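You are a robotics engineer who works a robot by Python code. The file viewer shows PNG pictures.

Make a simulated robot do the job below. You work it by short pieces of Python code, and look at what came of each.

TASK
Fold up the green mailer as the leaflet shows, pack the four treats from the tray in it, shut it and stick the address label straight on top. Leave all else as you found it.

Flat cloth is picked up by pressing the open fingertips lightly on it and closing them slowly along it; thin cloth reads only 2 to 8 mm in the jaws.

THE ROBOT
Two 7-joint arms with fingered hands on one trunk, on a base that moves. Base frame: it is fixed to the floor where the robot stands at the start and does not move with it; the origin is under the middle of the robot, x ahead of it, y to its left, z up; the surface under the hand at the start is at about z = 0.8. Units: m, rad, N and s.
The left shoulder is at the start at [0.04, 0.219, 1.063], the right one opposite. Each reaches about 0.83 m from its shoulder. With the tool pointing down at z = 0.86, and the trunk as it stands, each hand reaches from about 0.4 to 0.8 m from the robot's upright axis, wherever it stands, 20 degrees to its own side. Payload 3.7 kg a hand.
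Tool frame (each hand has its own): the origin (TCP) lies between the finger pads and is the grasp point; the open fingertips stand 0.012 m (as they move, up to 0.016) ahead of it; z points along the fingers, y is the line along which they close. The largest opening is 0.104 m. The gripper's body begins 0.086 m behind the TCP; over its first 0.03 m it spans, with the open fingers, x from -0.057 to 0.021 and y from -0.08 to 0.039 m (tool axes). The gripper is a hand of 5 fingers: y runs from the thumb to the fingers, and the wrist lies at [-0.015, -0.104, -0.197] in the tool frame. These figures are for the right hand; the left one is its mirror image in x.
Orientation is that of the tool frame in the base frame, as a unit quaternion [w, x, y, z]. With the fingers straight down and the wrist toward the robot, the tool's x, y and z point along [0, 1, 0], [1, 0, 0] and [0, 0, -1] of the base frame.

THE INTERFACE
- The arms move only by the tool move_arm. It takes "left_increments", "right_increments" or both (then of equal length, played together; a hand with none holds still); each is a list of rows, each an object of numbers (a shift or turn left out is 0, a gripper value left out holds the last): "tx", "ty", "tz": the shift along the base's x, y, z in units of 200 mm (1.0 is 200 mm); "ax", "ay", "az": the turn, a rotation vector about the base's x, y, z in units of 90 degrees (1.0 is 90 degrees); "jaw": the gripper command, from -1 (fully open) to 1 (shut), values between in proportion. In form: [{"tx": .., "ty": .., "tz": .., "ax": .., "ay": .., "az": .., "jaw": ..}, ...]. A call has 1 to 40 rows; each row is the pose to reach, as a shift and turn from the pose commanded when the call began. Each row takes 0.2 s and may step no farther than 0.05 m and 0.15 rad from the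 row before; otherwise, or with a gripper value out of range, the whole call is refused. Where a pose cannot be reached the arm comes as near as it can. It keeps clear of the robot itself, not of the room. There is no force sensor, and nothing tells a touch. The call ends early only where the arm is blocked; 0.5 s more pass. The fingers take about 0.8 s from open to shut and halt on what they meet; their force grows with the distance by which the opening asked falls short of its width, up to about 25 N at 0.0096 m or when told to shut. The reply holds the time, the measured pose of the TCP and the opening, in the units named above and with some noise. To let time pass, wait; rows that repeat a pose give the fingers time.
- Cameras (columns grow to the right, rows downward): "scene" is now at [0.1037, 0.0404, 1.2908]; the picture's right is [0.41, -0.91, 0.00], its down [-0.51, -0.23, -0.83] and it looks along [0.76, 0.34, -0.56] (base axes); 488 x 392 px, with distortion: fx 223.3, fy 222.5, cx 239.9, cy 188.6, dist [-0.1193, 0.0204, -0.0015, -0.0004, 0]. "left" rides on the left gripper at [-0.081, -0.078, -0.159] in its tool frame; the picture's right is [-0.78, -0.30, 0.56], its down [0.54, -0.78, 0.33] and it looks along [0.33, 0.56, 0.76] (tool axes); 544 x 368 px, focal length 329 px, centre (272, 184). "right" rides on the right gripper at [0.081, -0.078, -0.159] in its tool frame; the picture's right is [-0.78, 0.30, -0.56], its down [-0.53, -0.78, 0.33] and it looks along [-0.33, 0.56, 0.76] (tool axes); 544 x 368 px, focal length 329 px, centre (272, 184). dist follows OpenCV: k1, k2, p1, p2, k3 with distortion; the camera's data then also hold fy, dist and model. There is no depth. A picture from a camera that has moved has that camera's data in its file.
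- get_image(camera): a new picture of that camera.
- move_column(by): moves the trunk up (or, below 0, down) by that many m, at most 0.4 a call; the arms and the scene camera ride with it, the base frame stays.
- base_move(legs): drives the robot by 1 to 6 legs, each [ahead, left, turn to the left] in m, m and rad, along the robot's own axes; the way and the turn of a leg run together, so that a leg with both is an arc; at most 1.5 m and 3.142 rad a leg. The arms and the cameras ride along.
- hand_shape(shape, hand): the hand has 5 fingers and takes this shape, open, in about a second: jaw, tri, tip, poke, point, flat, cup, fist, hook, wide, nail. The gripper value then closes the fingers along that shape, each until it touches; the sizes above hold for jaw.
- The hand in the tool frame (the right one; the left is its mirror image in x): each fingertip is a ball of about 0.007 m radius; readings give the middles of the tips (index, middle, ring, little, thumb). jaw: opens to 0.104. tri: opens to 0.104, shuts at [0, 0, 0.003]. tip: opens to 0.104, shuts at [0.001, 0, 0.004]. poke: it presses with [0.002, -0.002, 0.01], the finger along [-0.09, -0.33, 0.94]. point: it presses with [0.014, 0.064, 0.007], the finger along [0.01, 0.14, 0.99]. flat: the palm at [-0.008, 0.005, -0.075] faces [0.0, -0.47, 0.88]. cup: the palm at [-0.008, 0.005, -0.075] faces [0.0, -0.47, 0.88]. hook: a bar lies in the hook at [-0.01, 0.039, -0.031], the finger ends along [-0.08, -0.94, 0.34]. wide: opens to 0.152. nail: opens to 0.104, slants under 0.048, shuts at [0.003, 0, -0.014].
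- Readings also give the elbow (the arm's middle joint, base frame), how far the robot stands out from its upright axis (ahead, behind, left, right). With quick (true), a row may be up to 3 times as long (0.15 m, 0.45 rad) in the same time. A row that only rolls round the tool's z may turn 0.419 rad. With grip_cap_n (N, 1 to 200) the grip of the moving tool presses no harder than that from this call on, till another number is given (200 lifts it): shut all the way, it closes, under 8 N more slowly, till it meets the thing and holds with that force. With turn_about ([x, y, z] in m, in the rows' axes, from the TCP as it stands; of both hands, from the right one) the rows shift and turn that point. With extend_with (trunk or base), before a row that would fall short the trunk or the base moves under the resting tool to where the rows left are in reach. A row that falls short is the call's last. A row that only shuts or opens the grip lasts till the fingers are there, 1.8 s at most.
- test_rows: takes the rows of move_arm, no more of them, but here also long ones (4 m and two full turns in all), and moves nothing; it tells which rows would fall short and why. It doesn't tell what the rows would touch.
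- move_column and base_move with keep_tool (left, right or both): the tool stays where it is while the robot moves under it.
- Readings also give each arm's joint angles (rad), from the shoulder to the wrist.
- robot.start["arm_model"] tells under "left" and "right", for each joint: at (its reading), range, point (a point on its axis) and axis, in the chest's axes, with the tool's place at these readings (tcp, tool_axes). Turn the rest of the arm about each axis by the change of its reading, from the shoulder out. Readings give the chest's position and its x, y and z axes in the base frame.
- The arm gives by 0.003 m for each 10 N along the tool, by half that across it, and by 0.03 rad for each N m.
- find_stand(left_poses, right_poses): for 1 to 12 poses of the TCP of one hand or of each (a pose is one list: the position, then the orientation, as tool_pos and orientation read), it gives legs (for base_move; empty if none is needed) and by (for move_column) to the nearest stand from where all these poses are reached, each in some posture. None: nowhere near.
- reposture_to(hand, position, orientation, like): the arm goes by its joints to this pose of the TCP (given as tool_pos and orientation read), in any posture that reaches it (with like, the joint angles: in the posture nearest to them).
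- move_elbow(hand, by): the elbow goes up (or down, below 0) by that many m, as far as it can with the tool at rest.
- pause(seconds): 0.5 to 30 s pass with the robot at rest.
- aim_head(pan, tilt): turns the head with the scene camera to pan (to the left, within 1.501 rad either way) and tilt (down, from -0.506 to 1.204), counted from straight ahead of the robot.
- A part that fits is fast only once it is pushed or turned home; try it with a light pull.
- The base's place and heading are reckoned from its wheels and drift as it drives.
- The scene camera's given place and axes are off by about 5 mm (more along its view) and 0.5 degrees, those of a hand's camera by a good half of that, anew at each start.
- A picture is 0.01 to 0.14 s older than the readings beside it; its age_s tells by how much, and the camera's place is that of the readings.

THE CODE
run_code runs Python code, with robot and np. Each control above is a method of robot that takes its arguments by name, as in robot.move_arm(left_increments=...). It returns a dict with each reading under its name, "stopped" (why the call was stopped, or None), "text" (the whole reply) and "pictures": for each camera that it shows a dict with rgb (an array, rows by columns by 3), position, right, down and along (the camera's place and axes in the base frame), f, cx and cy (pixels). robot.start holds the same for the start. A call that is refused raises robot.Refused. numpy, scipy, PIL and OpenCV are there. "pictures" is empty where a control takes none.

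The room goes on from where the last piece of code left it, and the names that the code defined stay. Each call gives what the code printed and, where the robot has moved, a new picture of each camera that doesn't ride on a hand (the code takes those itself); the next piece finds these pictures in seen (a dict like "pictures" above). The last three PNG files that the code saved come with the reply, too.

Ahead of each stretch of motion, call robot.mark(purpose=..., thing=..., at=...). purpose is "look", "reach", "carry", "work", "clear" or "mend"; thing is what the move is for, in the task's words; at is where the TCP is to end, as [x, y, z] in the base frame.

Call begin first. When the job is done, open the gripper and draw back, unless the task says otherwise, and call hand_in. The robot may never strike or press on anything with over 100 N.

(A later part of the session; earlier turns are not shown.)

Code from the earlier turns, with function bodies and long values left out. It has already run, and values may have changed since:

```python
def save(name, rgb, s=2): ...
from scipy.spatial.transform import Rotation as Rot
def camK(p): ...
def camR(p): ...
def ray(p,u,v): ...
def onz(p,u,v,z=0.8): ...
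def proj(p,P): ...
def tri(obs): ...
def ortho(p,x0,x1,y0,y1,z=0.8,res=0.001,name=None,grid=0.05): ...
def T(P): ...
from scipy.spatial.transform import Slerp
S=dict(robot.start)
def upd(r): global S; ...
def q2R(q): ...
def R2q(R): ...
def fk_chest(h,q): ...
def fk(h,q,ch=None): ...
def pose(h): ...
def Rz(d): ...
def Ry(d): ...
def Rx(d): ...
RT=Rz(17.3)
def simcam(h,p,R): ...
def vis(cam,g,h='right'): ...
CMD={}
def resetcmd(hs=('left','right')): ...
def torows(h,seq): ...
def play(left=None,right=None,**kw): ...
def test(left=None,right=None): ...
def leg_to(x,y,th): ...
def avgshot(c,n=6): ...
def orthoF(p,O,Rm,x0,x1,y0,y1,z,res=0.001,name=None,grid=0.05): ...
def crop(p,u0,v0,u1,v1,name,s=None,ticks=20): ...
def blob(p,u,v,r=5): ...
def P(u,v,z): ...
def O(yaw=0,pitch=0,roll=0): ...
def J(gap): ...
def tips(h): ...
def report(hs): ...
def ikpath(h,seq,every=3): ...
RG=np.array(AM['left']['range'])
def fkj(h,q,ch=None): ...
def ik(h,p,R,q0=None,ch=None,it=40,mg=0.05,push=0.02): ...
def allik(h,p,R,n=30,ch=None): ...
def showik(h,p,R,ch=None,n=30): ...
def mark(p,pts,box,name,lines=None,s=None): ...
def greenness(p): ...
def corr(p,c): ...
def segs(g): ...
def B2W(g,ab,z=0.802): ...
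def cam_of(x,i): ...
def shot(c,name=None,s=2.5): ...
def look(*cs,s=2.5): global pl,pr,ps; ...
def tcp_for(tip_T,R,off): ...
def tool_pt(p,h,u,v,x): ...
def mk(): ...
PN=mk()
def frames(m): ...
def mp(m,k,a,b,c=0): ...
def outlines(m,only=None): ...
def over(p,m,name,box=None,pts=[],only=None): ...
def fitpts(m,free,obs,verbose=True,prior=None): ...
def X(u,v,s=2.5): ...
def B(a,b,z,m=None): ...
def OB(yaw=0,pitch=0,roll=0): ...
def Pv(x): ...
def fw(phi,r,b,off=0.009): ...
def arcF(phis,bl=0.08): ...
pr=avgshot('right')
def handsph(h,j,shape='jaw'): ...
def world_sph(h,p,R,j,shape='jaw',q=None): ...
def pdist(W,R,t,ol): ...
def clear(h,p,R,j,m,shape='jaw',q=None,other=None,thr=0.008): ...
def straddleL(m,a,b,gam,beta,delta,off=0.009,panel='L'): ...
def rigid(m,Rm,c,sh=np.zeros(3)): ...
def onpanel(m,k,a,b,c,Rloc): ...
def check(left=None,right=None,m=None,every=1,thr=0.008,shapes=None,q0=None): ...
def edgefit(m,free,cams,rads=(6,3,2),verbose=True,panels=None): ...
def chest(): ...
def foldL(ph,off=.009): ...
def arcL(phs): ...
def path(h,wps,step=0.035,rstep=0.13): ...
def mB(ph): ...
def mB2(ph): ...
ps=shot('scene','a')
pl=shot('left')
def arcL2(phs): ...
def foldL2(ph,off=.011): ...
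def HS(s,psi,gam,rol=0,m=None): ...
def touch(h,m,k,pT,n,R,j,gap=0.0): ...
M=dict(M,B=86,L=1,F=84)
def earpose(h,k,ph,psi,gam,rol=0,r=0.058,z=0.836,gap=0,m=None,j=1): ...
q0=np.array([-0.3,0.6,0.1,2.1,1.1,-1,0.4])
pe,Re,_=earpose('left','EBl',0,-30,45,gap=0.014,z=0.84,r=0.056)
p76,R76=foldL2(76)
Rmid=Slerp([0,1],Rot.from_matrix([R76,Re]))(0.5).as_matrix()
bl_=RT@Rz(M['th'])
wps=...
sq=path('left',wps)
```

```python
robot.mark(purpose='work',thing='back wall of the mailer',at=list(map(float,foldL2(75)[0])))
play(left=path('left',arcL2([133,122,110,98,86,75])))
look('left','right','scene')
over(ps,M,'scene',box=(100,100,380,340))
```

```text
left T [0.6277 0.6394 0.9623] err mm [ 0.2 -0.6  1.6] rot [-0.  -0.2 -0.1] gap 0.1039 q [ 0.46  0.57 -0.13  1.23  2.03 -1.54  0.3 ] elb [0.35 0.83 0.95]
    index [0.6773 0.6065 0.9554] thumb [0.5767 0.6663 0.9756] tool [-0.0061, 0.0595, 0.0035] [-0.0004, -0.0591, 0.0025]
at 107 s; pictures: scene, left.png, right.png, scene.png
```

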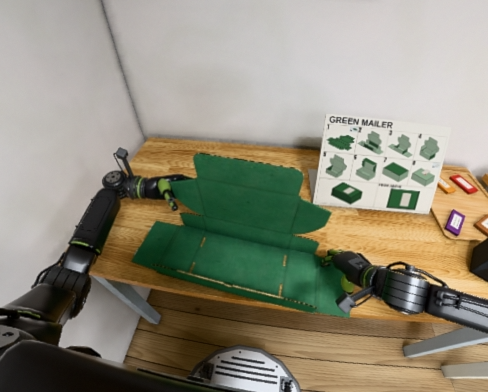

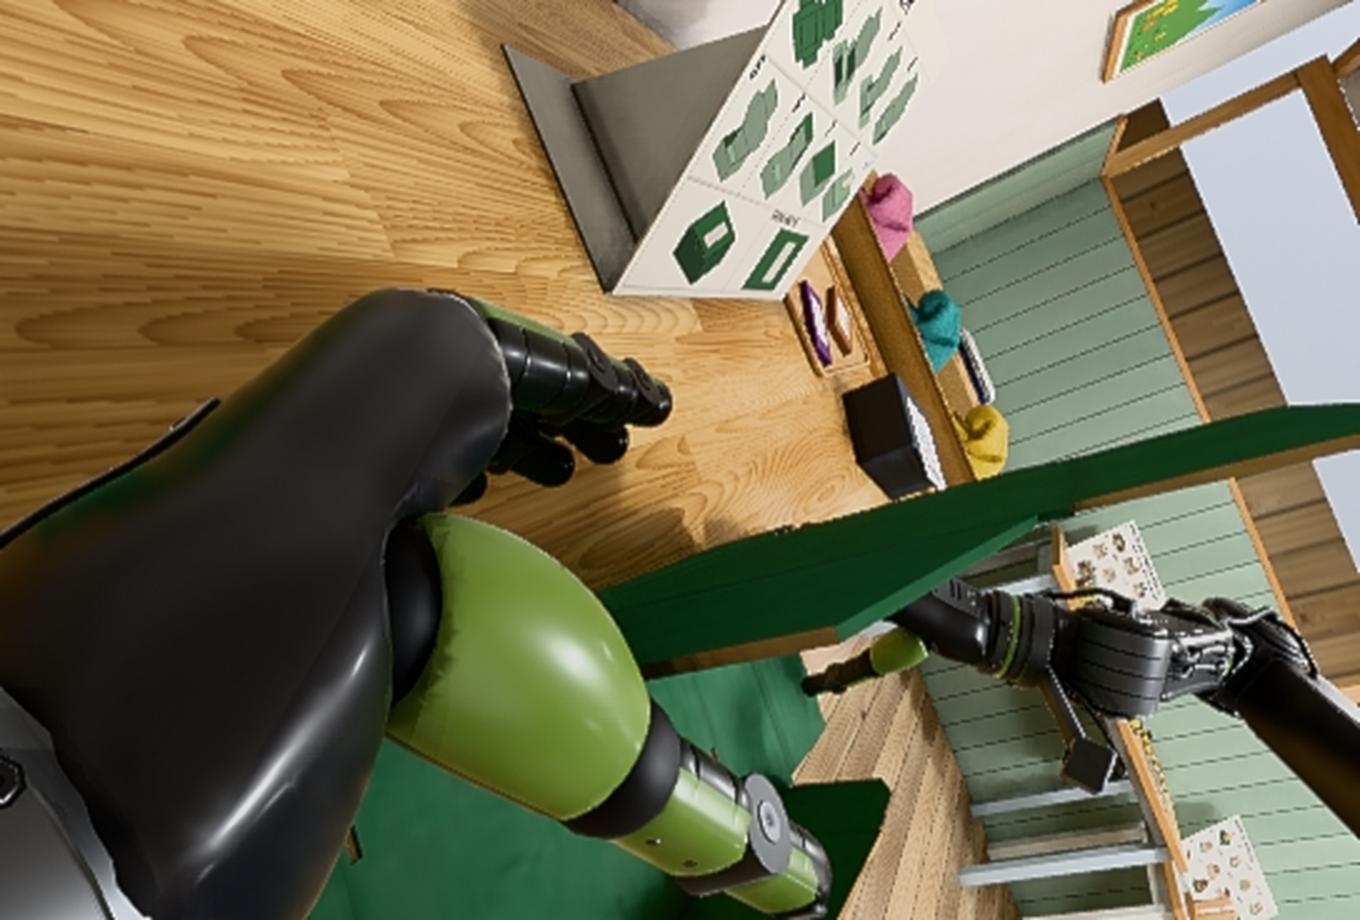

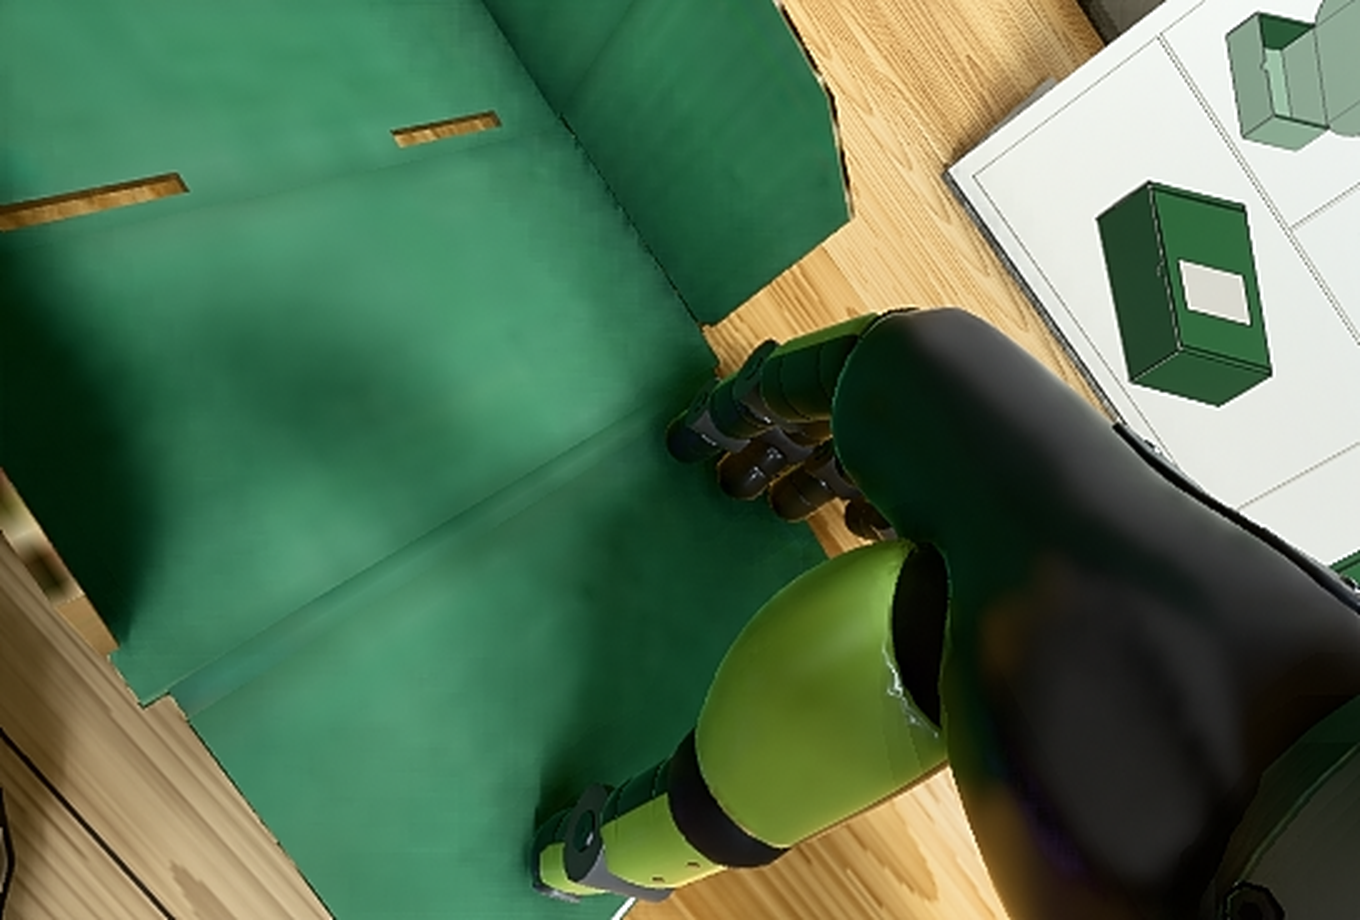

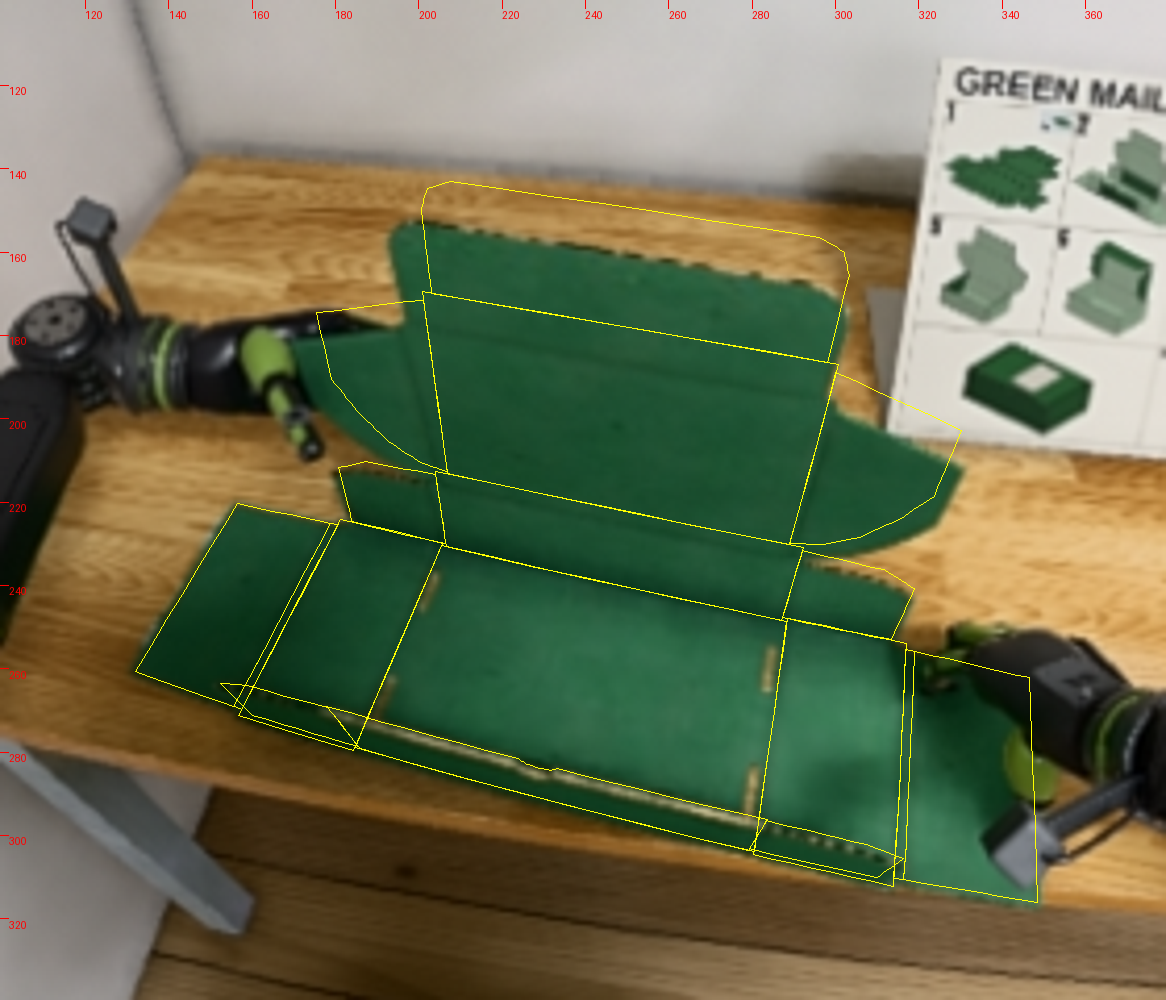

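```python
def Z(u,v,box):
    u0,v0,u1,v1=box;s=min(1400/(u1-u0),1000/(v1-v0));return (u/s+u0-.5,v/s+v0-.5)
bx=(100,100,380,340)
obs=[(pr,'EBr',0.146,-0.202,*X(850,215)),(pr,'EBr',0.159,-0.179,*X(833,92)),(pr,'EBr',0.085,-0.202,*X(708,325)),
     (pr,'base',0.0432,-0.1226,*X(446,130)),(pr,'Sr',-0.083,-0.213,*X(141,705)),(pr,'Sr',0.083,-0.213,*X(718,362)),
     (pl,'Dl',0.292,0.19,*X(835,636)),(pl,'Dl',0.317,0.1165,*X(1040,520)),(pl,'EFr',-0.146,-0.202,*X(884,780)),
     (ps,'Dr',0.292,-0.19,*Z(964,467,bx)),(ps,'Dr',0.236,-0.19,*Z(938,526,bx)),(ps,'Dr',0.317,-0.1165,*Z(836,408,bx)),(ps,'Dl',0.292,0.19,*Z(294,340,bx)),
     (ps,'T',(0.399,-0.09),(0.399,0.09),*Z(450,225,bx)),(ps,'T',(0.399,-0.09),(0.399,0.09),*Z(760,275,bx)),
     (ps,'Il',-0.075,0.2988,*Z(133,671,bx)),(ps,'Il',0.075,0.2988,*Z(236,504,bx)),(ps,'Ir',-0.075,-0.2988,*Z(1037,905,bx)),
     (ps,'F',(-0.1643,-0.1),(-0.1643,0.1),*Z(400,733,bx)),(ps,'F',(-0.1643,-0.1),(-0.1643,0.1),*Z(720,813,bx)),
     (ps,'EBl',(0.162,0.1255),(0.159,0.179),*Z(395,477,bx))]
Mx=fitpts(dict(M,B=90,L=3),['u','v','th','B','L','T','F','Dl','Dr'],obs)
over(ps,Mx,'scene',box=bx);over(pl,Mx,'left');over(pr,Mx,'right')
```

```text
{'u': 0.5417, 'v': 0.5077, 'th': -5.7871, 'B': 91.1571, 'L': 4.0559, 'T': -5.2683, 'F': 82.3811, 'Dl': 2.2974, 'Dr': 0.5476} [-0.2 -1.6  1.1  0.2 -1.8  0.7  0.6 -1.  -0.4 -0.9  0.7 -0.2  5.  -1.6  1.  -0.4  0.5 -0.5 -0.3  0.6 -0.9 -0.6 -1.   1.4  0.2  1.3  0.  -0.   0.5
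  0.2  0.5  0.1 -0.1 -0.1 -0.1  0.5 -0.2]
at 107 s; pictures: scene.png, left.png, right.png
```

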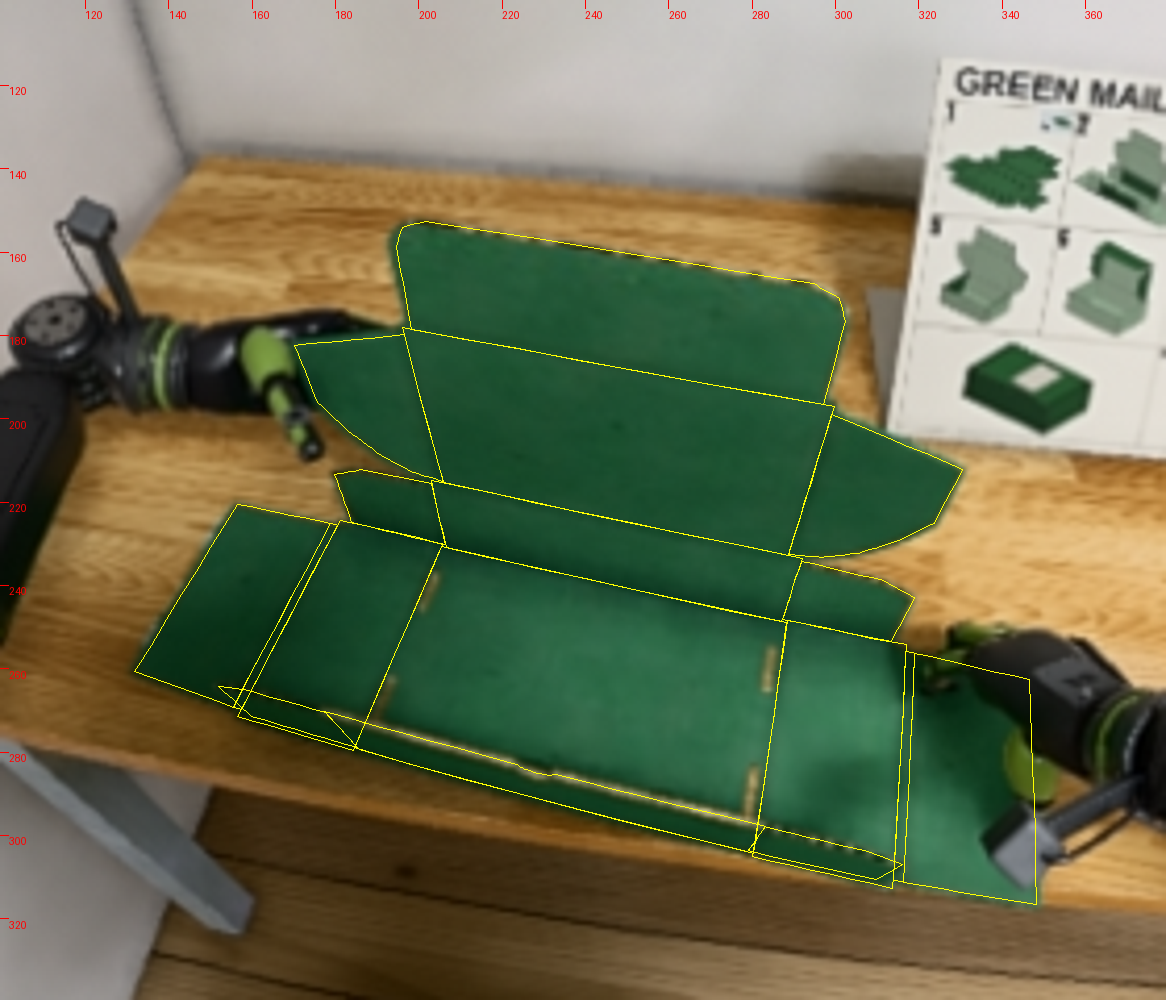

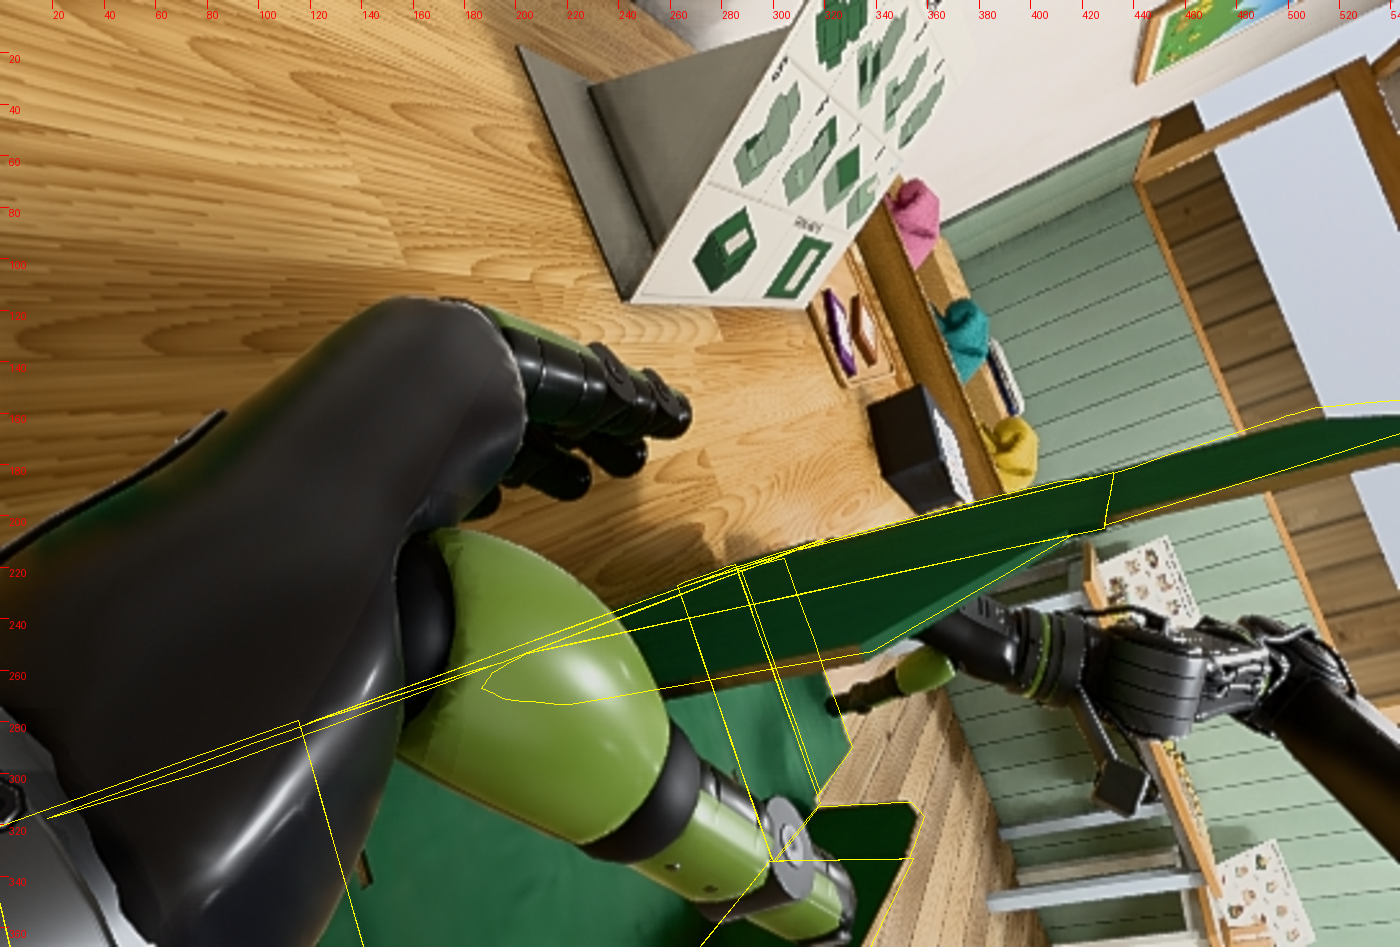

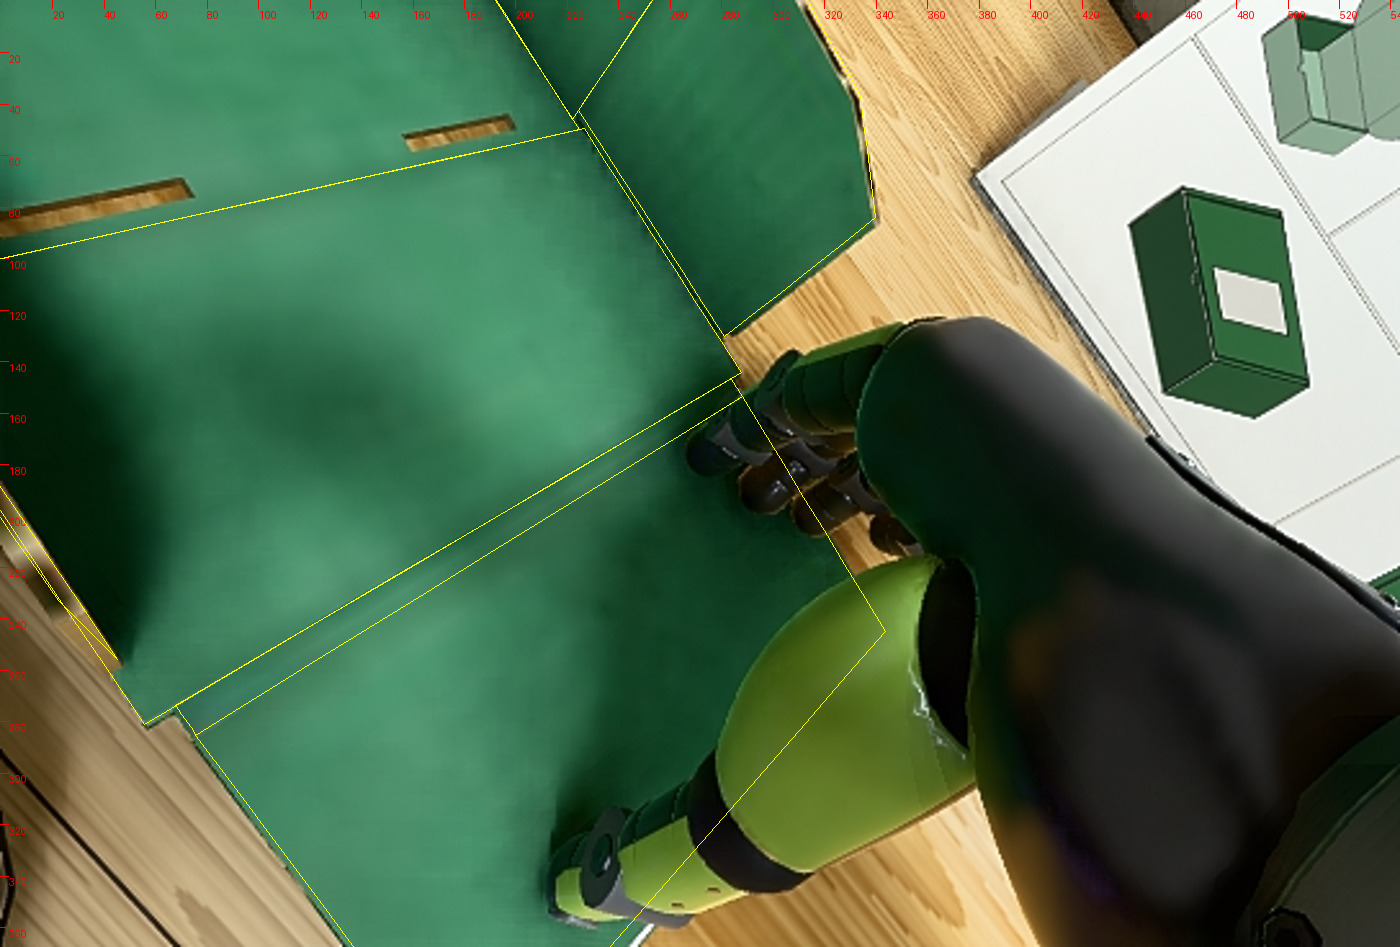

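```python
M=dict(Mx,T=-3,Dl=2,Dr=0);bl_=RT@Rz(M['th'])
pe,Re,_=earpose('left','EBl',0,-30,45,gap=0.014,z=0.84,r=0.056)
p76,R76=CMD['left']['p'],CMD['left']['R']
Rmid=Slerp([0,1],Rot.from_matrix([R76,Re]))(0.5).as_matrix()
wps=[dict(p=p76+bl_@[-0.004,0.05,-0.005],n=2),dict(p=RT@B(0.10,0.245,0.905),R=Rmid,j=-0.2,n=3),dict(p=RT@B(0.118,0.235,0.86),R=Re,j=0.8,n=3),dict(p=pe+bl_@[0.004,0.015,0.003],j=1,n=1),dict(p=pe,n=1)]
sq=path('left',wps);print(len(sq));check(left=sq,m=M,thr=0.012)
PHB=[0,18,36,54,72,90,106,121,134];PSB=np.interp(PHB,[0,25,55,85,115,140],[-30,-22,-8,8,22,28])
swB=[dict(zip(('p','R'),earpose('left','EBl',ph,psi,np.interp(ph,[0,50],[45,48]),z=np.interp(ph,[0,50],[.84,.837]),r=0.056)[:2]),n=1) for ph,psi in zip(PHB,PSB)]
sq2=path('left',wps+swB);check(left=sq2[len(sq):],m=lambda i:dict(M,EBl=PHB[min(i,8)]),thr=0.006,q0={'left':ik('left',pe,Re)[0]});print(len(sq2))
```

```text
10
l 9 [0.675 0.677 0.84 ]  [ 0.68  0.61 -0.41  0.99  1.68 -1.43 -0.47] 
l 0 [0.661 0.678 0.84 ]   EBl:th_ -0,th 4
l 1 [0.638 0.683 0.839]   EBl:th_ -0,th -0
l 2 [0.619 0.681 0.838]   EBl:th -0,th_ 1,ix 6
l 11 [0.58  0.603 0.837]  [-0.22  0.42 -0.11  2.21  0.42 -0.97  0.96] EBl:ix -0,ix_ 1
22
at 107 s; pictures: none, as the robot has not moved
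```

```python
robot.mark(purpose='reach',thing='back left ear of the mailer',at=list(map(float,pe)))
ok=play(left=sq)
if ok:
    robot.mark(purpose='work',thing='back left ear of the mailer',at=list(map(float,swB[-1]['p'])))
    play(left=path('left',swB[1:]))
look('left','right','scene')
Mx=dict(M,EBl=134);over(ps,Mx,'scene',box=bx);over(pl,Mx,'left')
```

```text
left T [0.6763 0.676  0.8428] err mm [ 1.2 -0.6  2.8] rot [ 0.1 -0.1 -0.2] gap 0.0 q [ 0.67  0.59 -0.35  1.01  1.64 -1.46 -0.45] elb [0.39 0.83 0.98]
    index [0.6751 0.6678 0.8441] thumb [0.6686 0.6792 0.8407] tool [-0.0061, 0.0038, 0.0043] [0.0001, -0.0082, 0.0028]
left T [0.5791 0.6025 0.839 ] err mm [-0.6 -0.7  2. ] rot [ 0.2 -0.2 -0.1] gap 0.0 q [-0.21  0.42 -0.11  2.22  0.41 -0.98  0.97] elb [0.16 0.79 0.89]
    index [0.5858 0.5959 0.8415] thumb [0.5798 0.6021 0.8378] tool [-0.008, 0.004, 0.0038] [0.0004, 0.0006, 0.0013]
at 113 s; pictures: scene, right.png, scene.png, left.png
```

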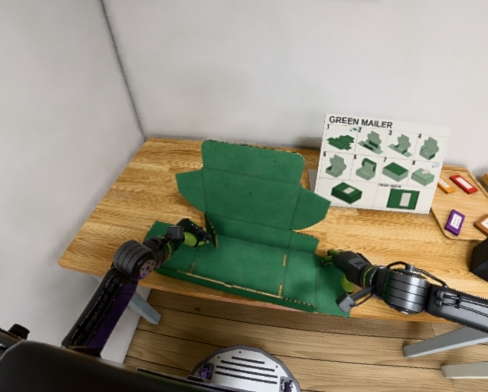

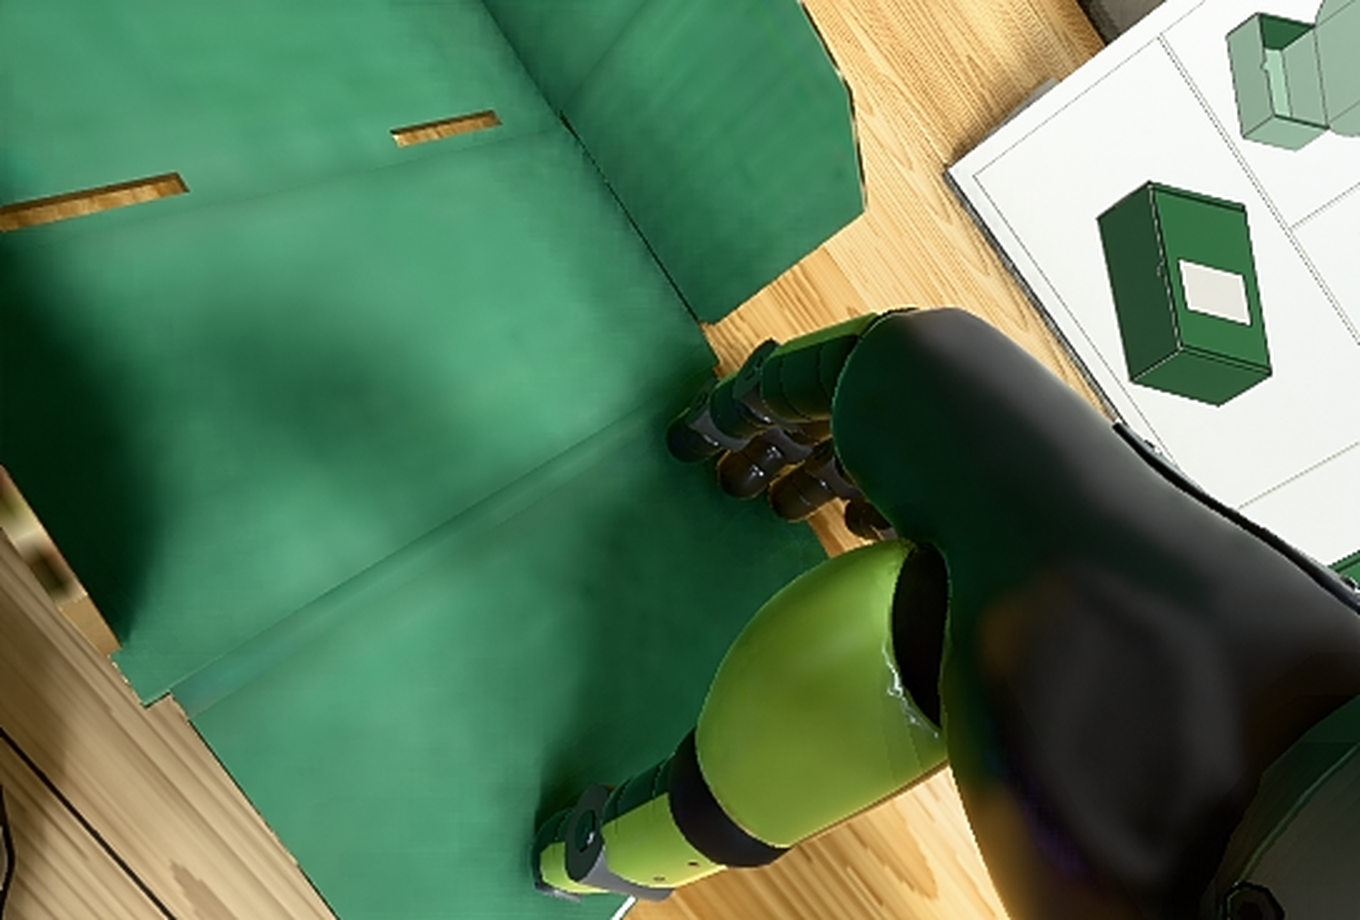

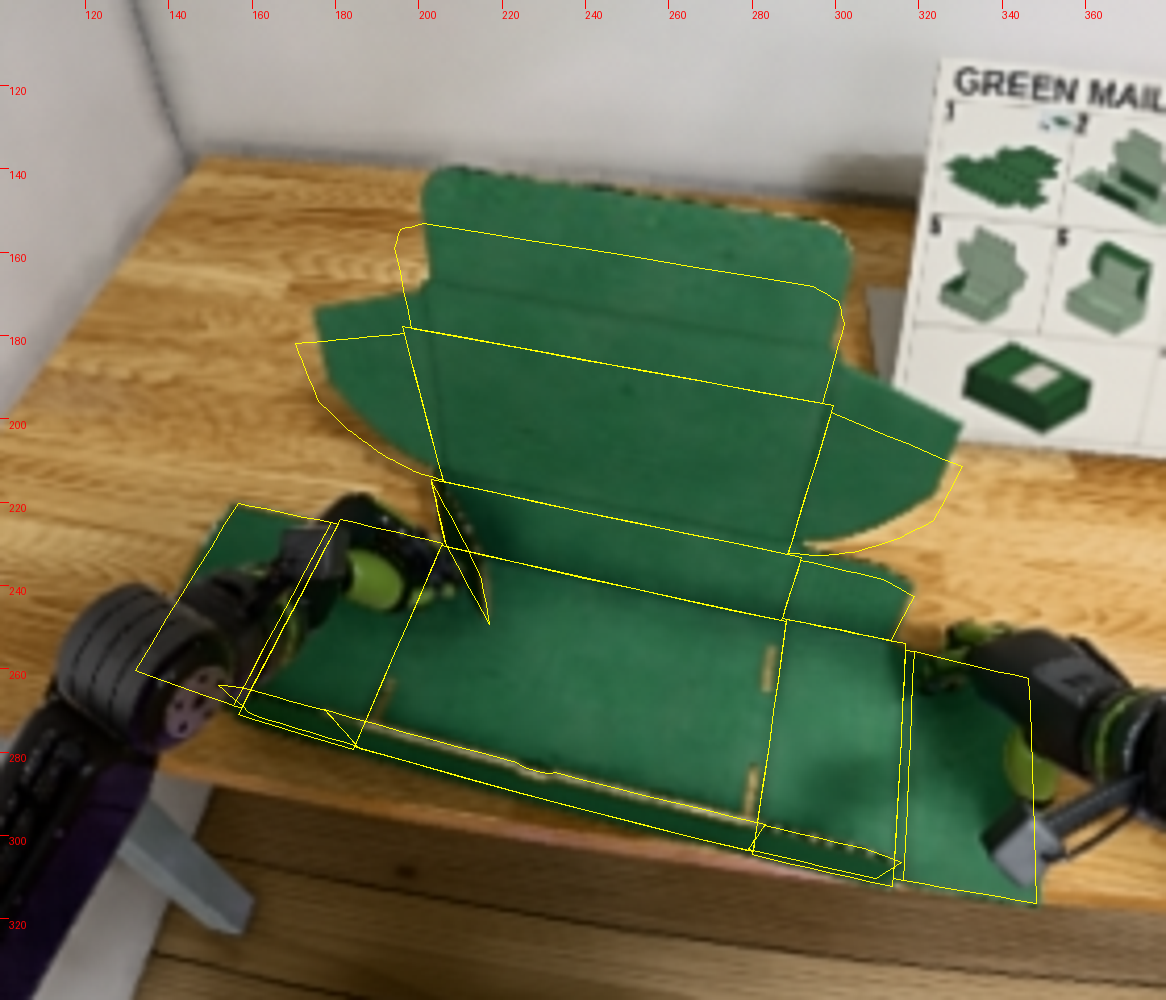

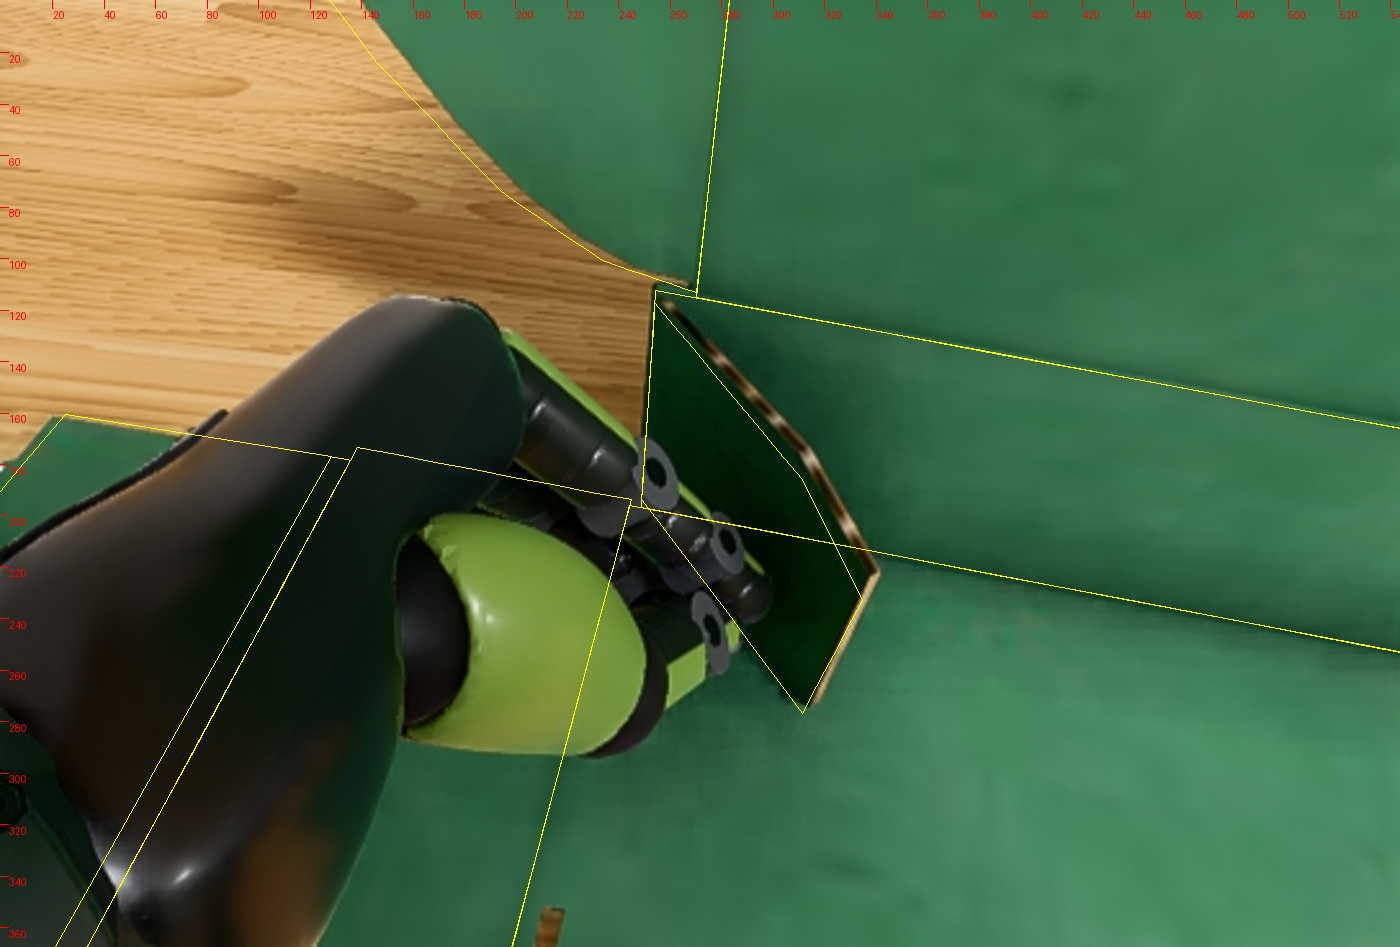

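```python
fb=(0,0,544,368)
obs=[(pl,'EBl',0.146,0.202,*Z(876,573,fb)),(pl,'EBl',0.159,0.179,*Z(808,450,fb)),(pl,'EBl',0.085,0.202,*Z(812,706,fb)),(pl,'B',0.1655,0.1255,*Z(654,284,fb)),
 (pr,'EBr',0.146,-0.202,*X(863,208)),(pr,'EBr',0.159,-0.179,*X(851,88)),
 (ps,'Dr',0.292,-0.19,*Z(963,424,bx)),(ps,'Dl',0.292,0.19,*Z(314,309,bx)),(ps,'T',(0.399,-0.09),(0.399,0.09),*Z(480,167,bx)),(ps,'T',(0.399,-0.09),(0.399,0.09),*Z(780,213,bx))]
Mx=fitpts(dict(M,EBl=134),['B','L','T','EBl'],obs)
mm=dict(M,B=89,L=0,EBl=87)
rel=[dict(zip(('p','R'),earpose('left','EBl',ph,psi,48,z=0.838,r=0.056,gap=g,m=mm)[:2]),n=1) for ph,psi,g in((115,22,0),(95,15,0),(80,14,0.008))]
pw=RT@B(0.0,0.225,0.85);Rw=HS(1,28,46)
sq=path('left',rel+[dict(p=pw,R=Rw,n=3)]);check(left=sq,m=mm,thr=0.012)
# after the base has backed off 0.10
SHIFT=RT@np.array([-0.10,0,0])
PHF=[0,18,36,54,72,90,106,121,135];PSF=np.interp(PHF,[0,25,55,85,115,140],[44,38,28,16,10,8])
q=ik('left',pw+SHIFT,Rw)[0]
for ph,psi in zip(PHF,PSF):
    p,R,nm=earpose('left','EFl',ph,psi,48,r=np.interp(ph,[50,120],[.056,.05]),z=0.837,m=mm);q,e=ik('left',p,R,q)
    print(ph,np.round(T(p),3),nm,'e%.3f'%e,np.round(q,2),clear('left',p,R,1,dict(mm,EFl=ph),'jaw',q,thr=0.006))
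SHIFT=np.zeros(3)
```

```text
{'B': 87.9065, 'L': -4.1563, 'T': -6.5386, 'EBl': 135.3618} [-0.9 -0.4  1.2  1.1 -0.4 -0.9  2.3 -2.9 -2.2 -0.4 -2.1  0.6 -0.5  0.3  0.9  0.4  0.2 -0.2]
l 0 [0.578 0.621 0.838]   base:ri 11 | EBl:ix_ -9,mi_ -8,mi -4,th_ -0 | Sl:ri 9,li 9
l 1 [0.58  0.639 0.838]   EBl:th -8,ix -7,th_ -4,ix_ -2 | Sl:ri 9,li 9
l 2 [0.588 0.661 0.838]   Sl:ri 9,li 9
l 5 [0.564 0.732 0.85 ]  [-0.45  0.75  0.22  2.12  0.94 -0.72  0.81] 
0 [0.451 0.699 0.837] ix_ e0.000 [-0.5   0.47  0.23  2.27  0.44 -0.86  1.09] EFl:ix_ -0,ix 5
18 [0.475 0.7   0.837] ix_ e0.000 [-0.41  0.56  0.19  2.19  0.55 -0.84  1.05] EFl:ix_ -0,ix 0
36 [0.494 0.694 0.837] ix e0.000 [-0.33  0.65  0.13  2.11  0.66 -0.81  0.99] EFl:ix -0,ix_ 1
54 [0.509 0.683 0.837] ix e0.000 [-0.24  0.72  0.04  2.03  0.79 -0.78  0.9 ] EFl:ix -0,ix_ 2,th 6
72 [0.519 0.667 0.837] ix e0.000 [-0.14  0.79 -0.06  1.96  0.94 -0.74  0.78] EFl:ix -0,ix_ 3,th 3
90 [0.522 0.649 0.837] ix e0.000 [-0.06  0.82 -0.14  1.92  1.05 -0.74  0.67] EFl:ix -0,th -0,th_ 3,ix_ 4
106 [0.522 0.636 0.837] th e0.000 [-0.02  0.82 -0.19  1.91  1.1  -0.75  0.62] EFl:th -0,th_ 2,ix 3
121 [0.519 0.625 0.837] th e0.000 [-0.    0.82 -0.21  1.91  1.11 -0.76  0.59] EFl:th -0,th_ 1 | EBl:ix_ 4
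135 [0.515 0.614 0.837] th_ e0.000 [ 0.    0.81 -0.23  1.93  1.1  -0.77  0.6 ] F:th_ 3 | EFl:th_ -0,th 1 | EBl:ix_ 1,mi_ 2
at 113 s; pictures: none, as the robot has not moved
```

```python
pw=RT@B(0.0,0.24,0.852);Rw=HS(1,30,46)
for d in(0,.03,.06,.08,.10):print(d,clear('left',pw-RT@[d,0,0],Rw,1,mm,thr=0.02))
robot.mark(purpose='clear',thing='back left ear of the mailer',at=list(map(float,pw)))
ok=play(left=path('left',rel+[dict(p=pw,R=Rw,n=3)]))
if ok:
    robot.mark(purpose='reach',thing='front left ear of the mailer',at=list(map(float,pw-RT@[.1,0,0])))
    r=upd(robot.base_move(legs=[[-0.10,0,0]],keep_tool='right'));print(r['text'][:300],S['robot x, y, heading']);resetcmd(['left']);report(['left','right'])
look('left','right','scene')
```

```text
0 
0.03 
0.06 
0.08 EFl:th 15,th_ 17
0.1 EFl:ix 17,th 19
left T [0.5669 0.7466 0.8534] err mm [1.  0.1 1.4] rot [ 0.2 -0.  -0.1] gap 0.0 q [-0.45  0.73  0.26  2.12  0.93 -0.74  0.81] elb [0.12 0.88 0.96]
    index [0.5704 0.741  0.8557] thumb [0.5683 0.7505 0.8518] tool [-0.0063, 0.0009, 0.0029] [0.0032, 0.0029, -0.0009]
t: 118.6
left_tool_pos: [0.2242, 0.8511, 0.853]
left_orientation: [0.341, 0.382, 0.846, -0.153]
left_finger_gap: 0.0
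left_shape: jaw
left_fingertips: [[-0.0062, -0.0017, 0.0018], [0.0123, 0.001, 0.0033], [0.0287, 0.0047, 0.0007], [0.0418, 0.0058, -0.0125], [0.0022, 0.0092, -0.0029]]
left_joint angle [-0.0716, 0.4467, 0.297]
left T [0.4672 0.7459 0.853 ] err mm [0. 0. 0.] rot [0. 0. 0.] gap 0.0 q [-0.45  0.73  0.26  2.11  0.93 -0.74  0.81] elb [0.02 0.88 0.97]
    index [0.4679 0.74   0.856 ] thumb [0.4741 0.753  0.8536] tool [-0.0062, -0.0017, 0.0018] [0.0022, 0.0092, -0.0029]
right T [0.5205 0.2539 0.8133] err mm [1.5 3.3 9.8] rot [ 0.1 -0.9  0.2] gap 0.0879 q [ 1.01  1.   -1.48  1.97  0.64 -0.84  0.85] elb [ 0.26 -0.03  1.08]
    index [0.5659 0.2787 0.8108] thumb [0.4721 0.2324 0.8095] tool [0.0056, 0.0514, 0.0033] [-0.0013, -0.053, 0.003]
at 119 s; pictures: scene, left.png, right.png, scene.png
```

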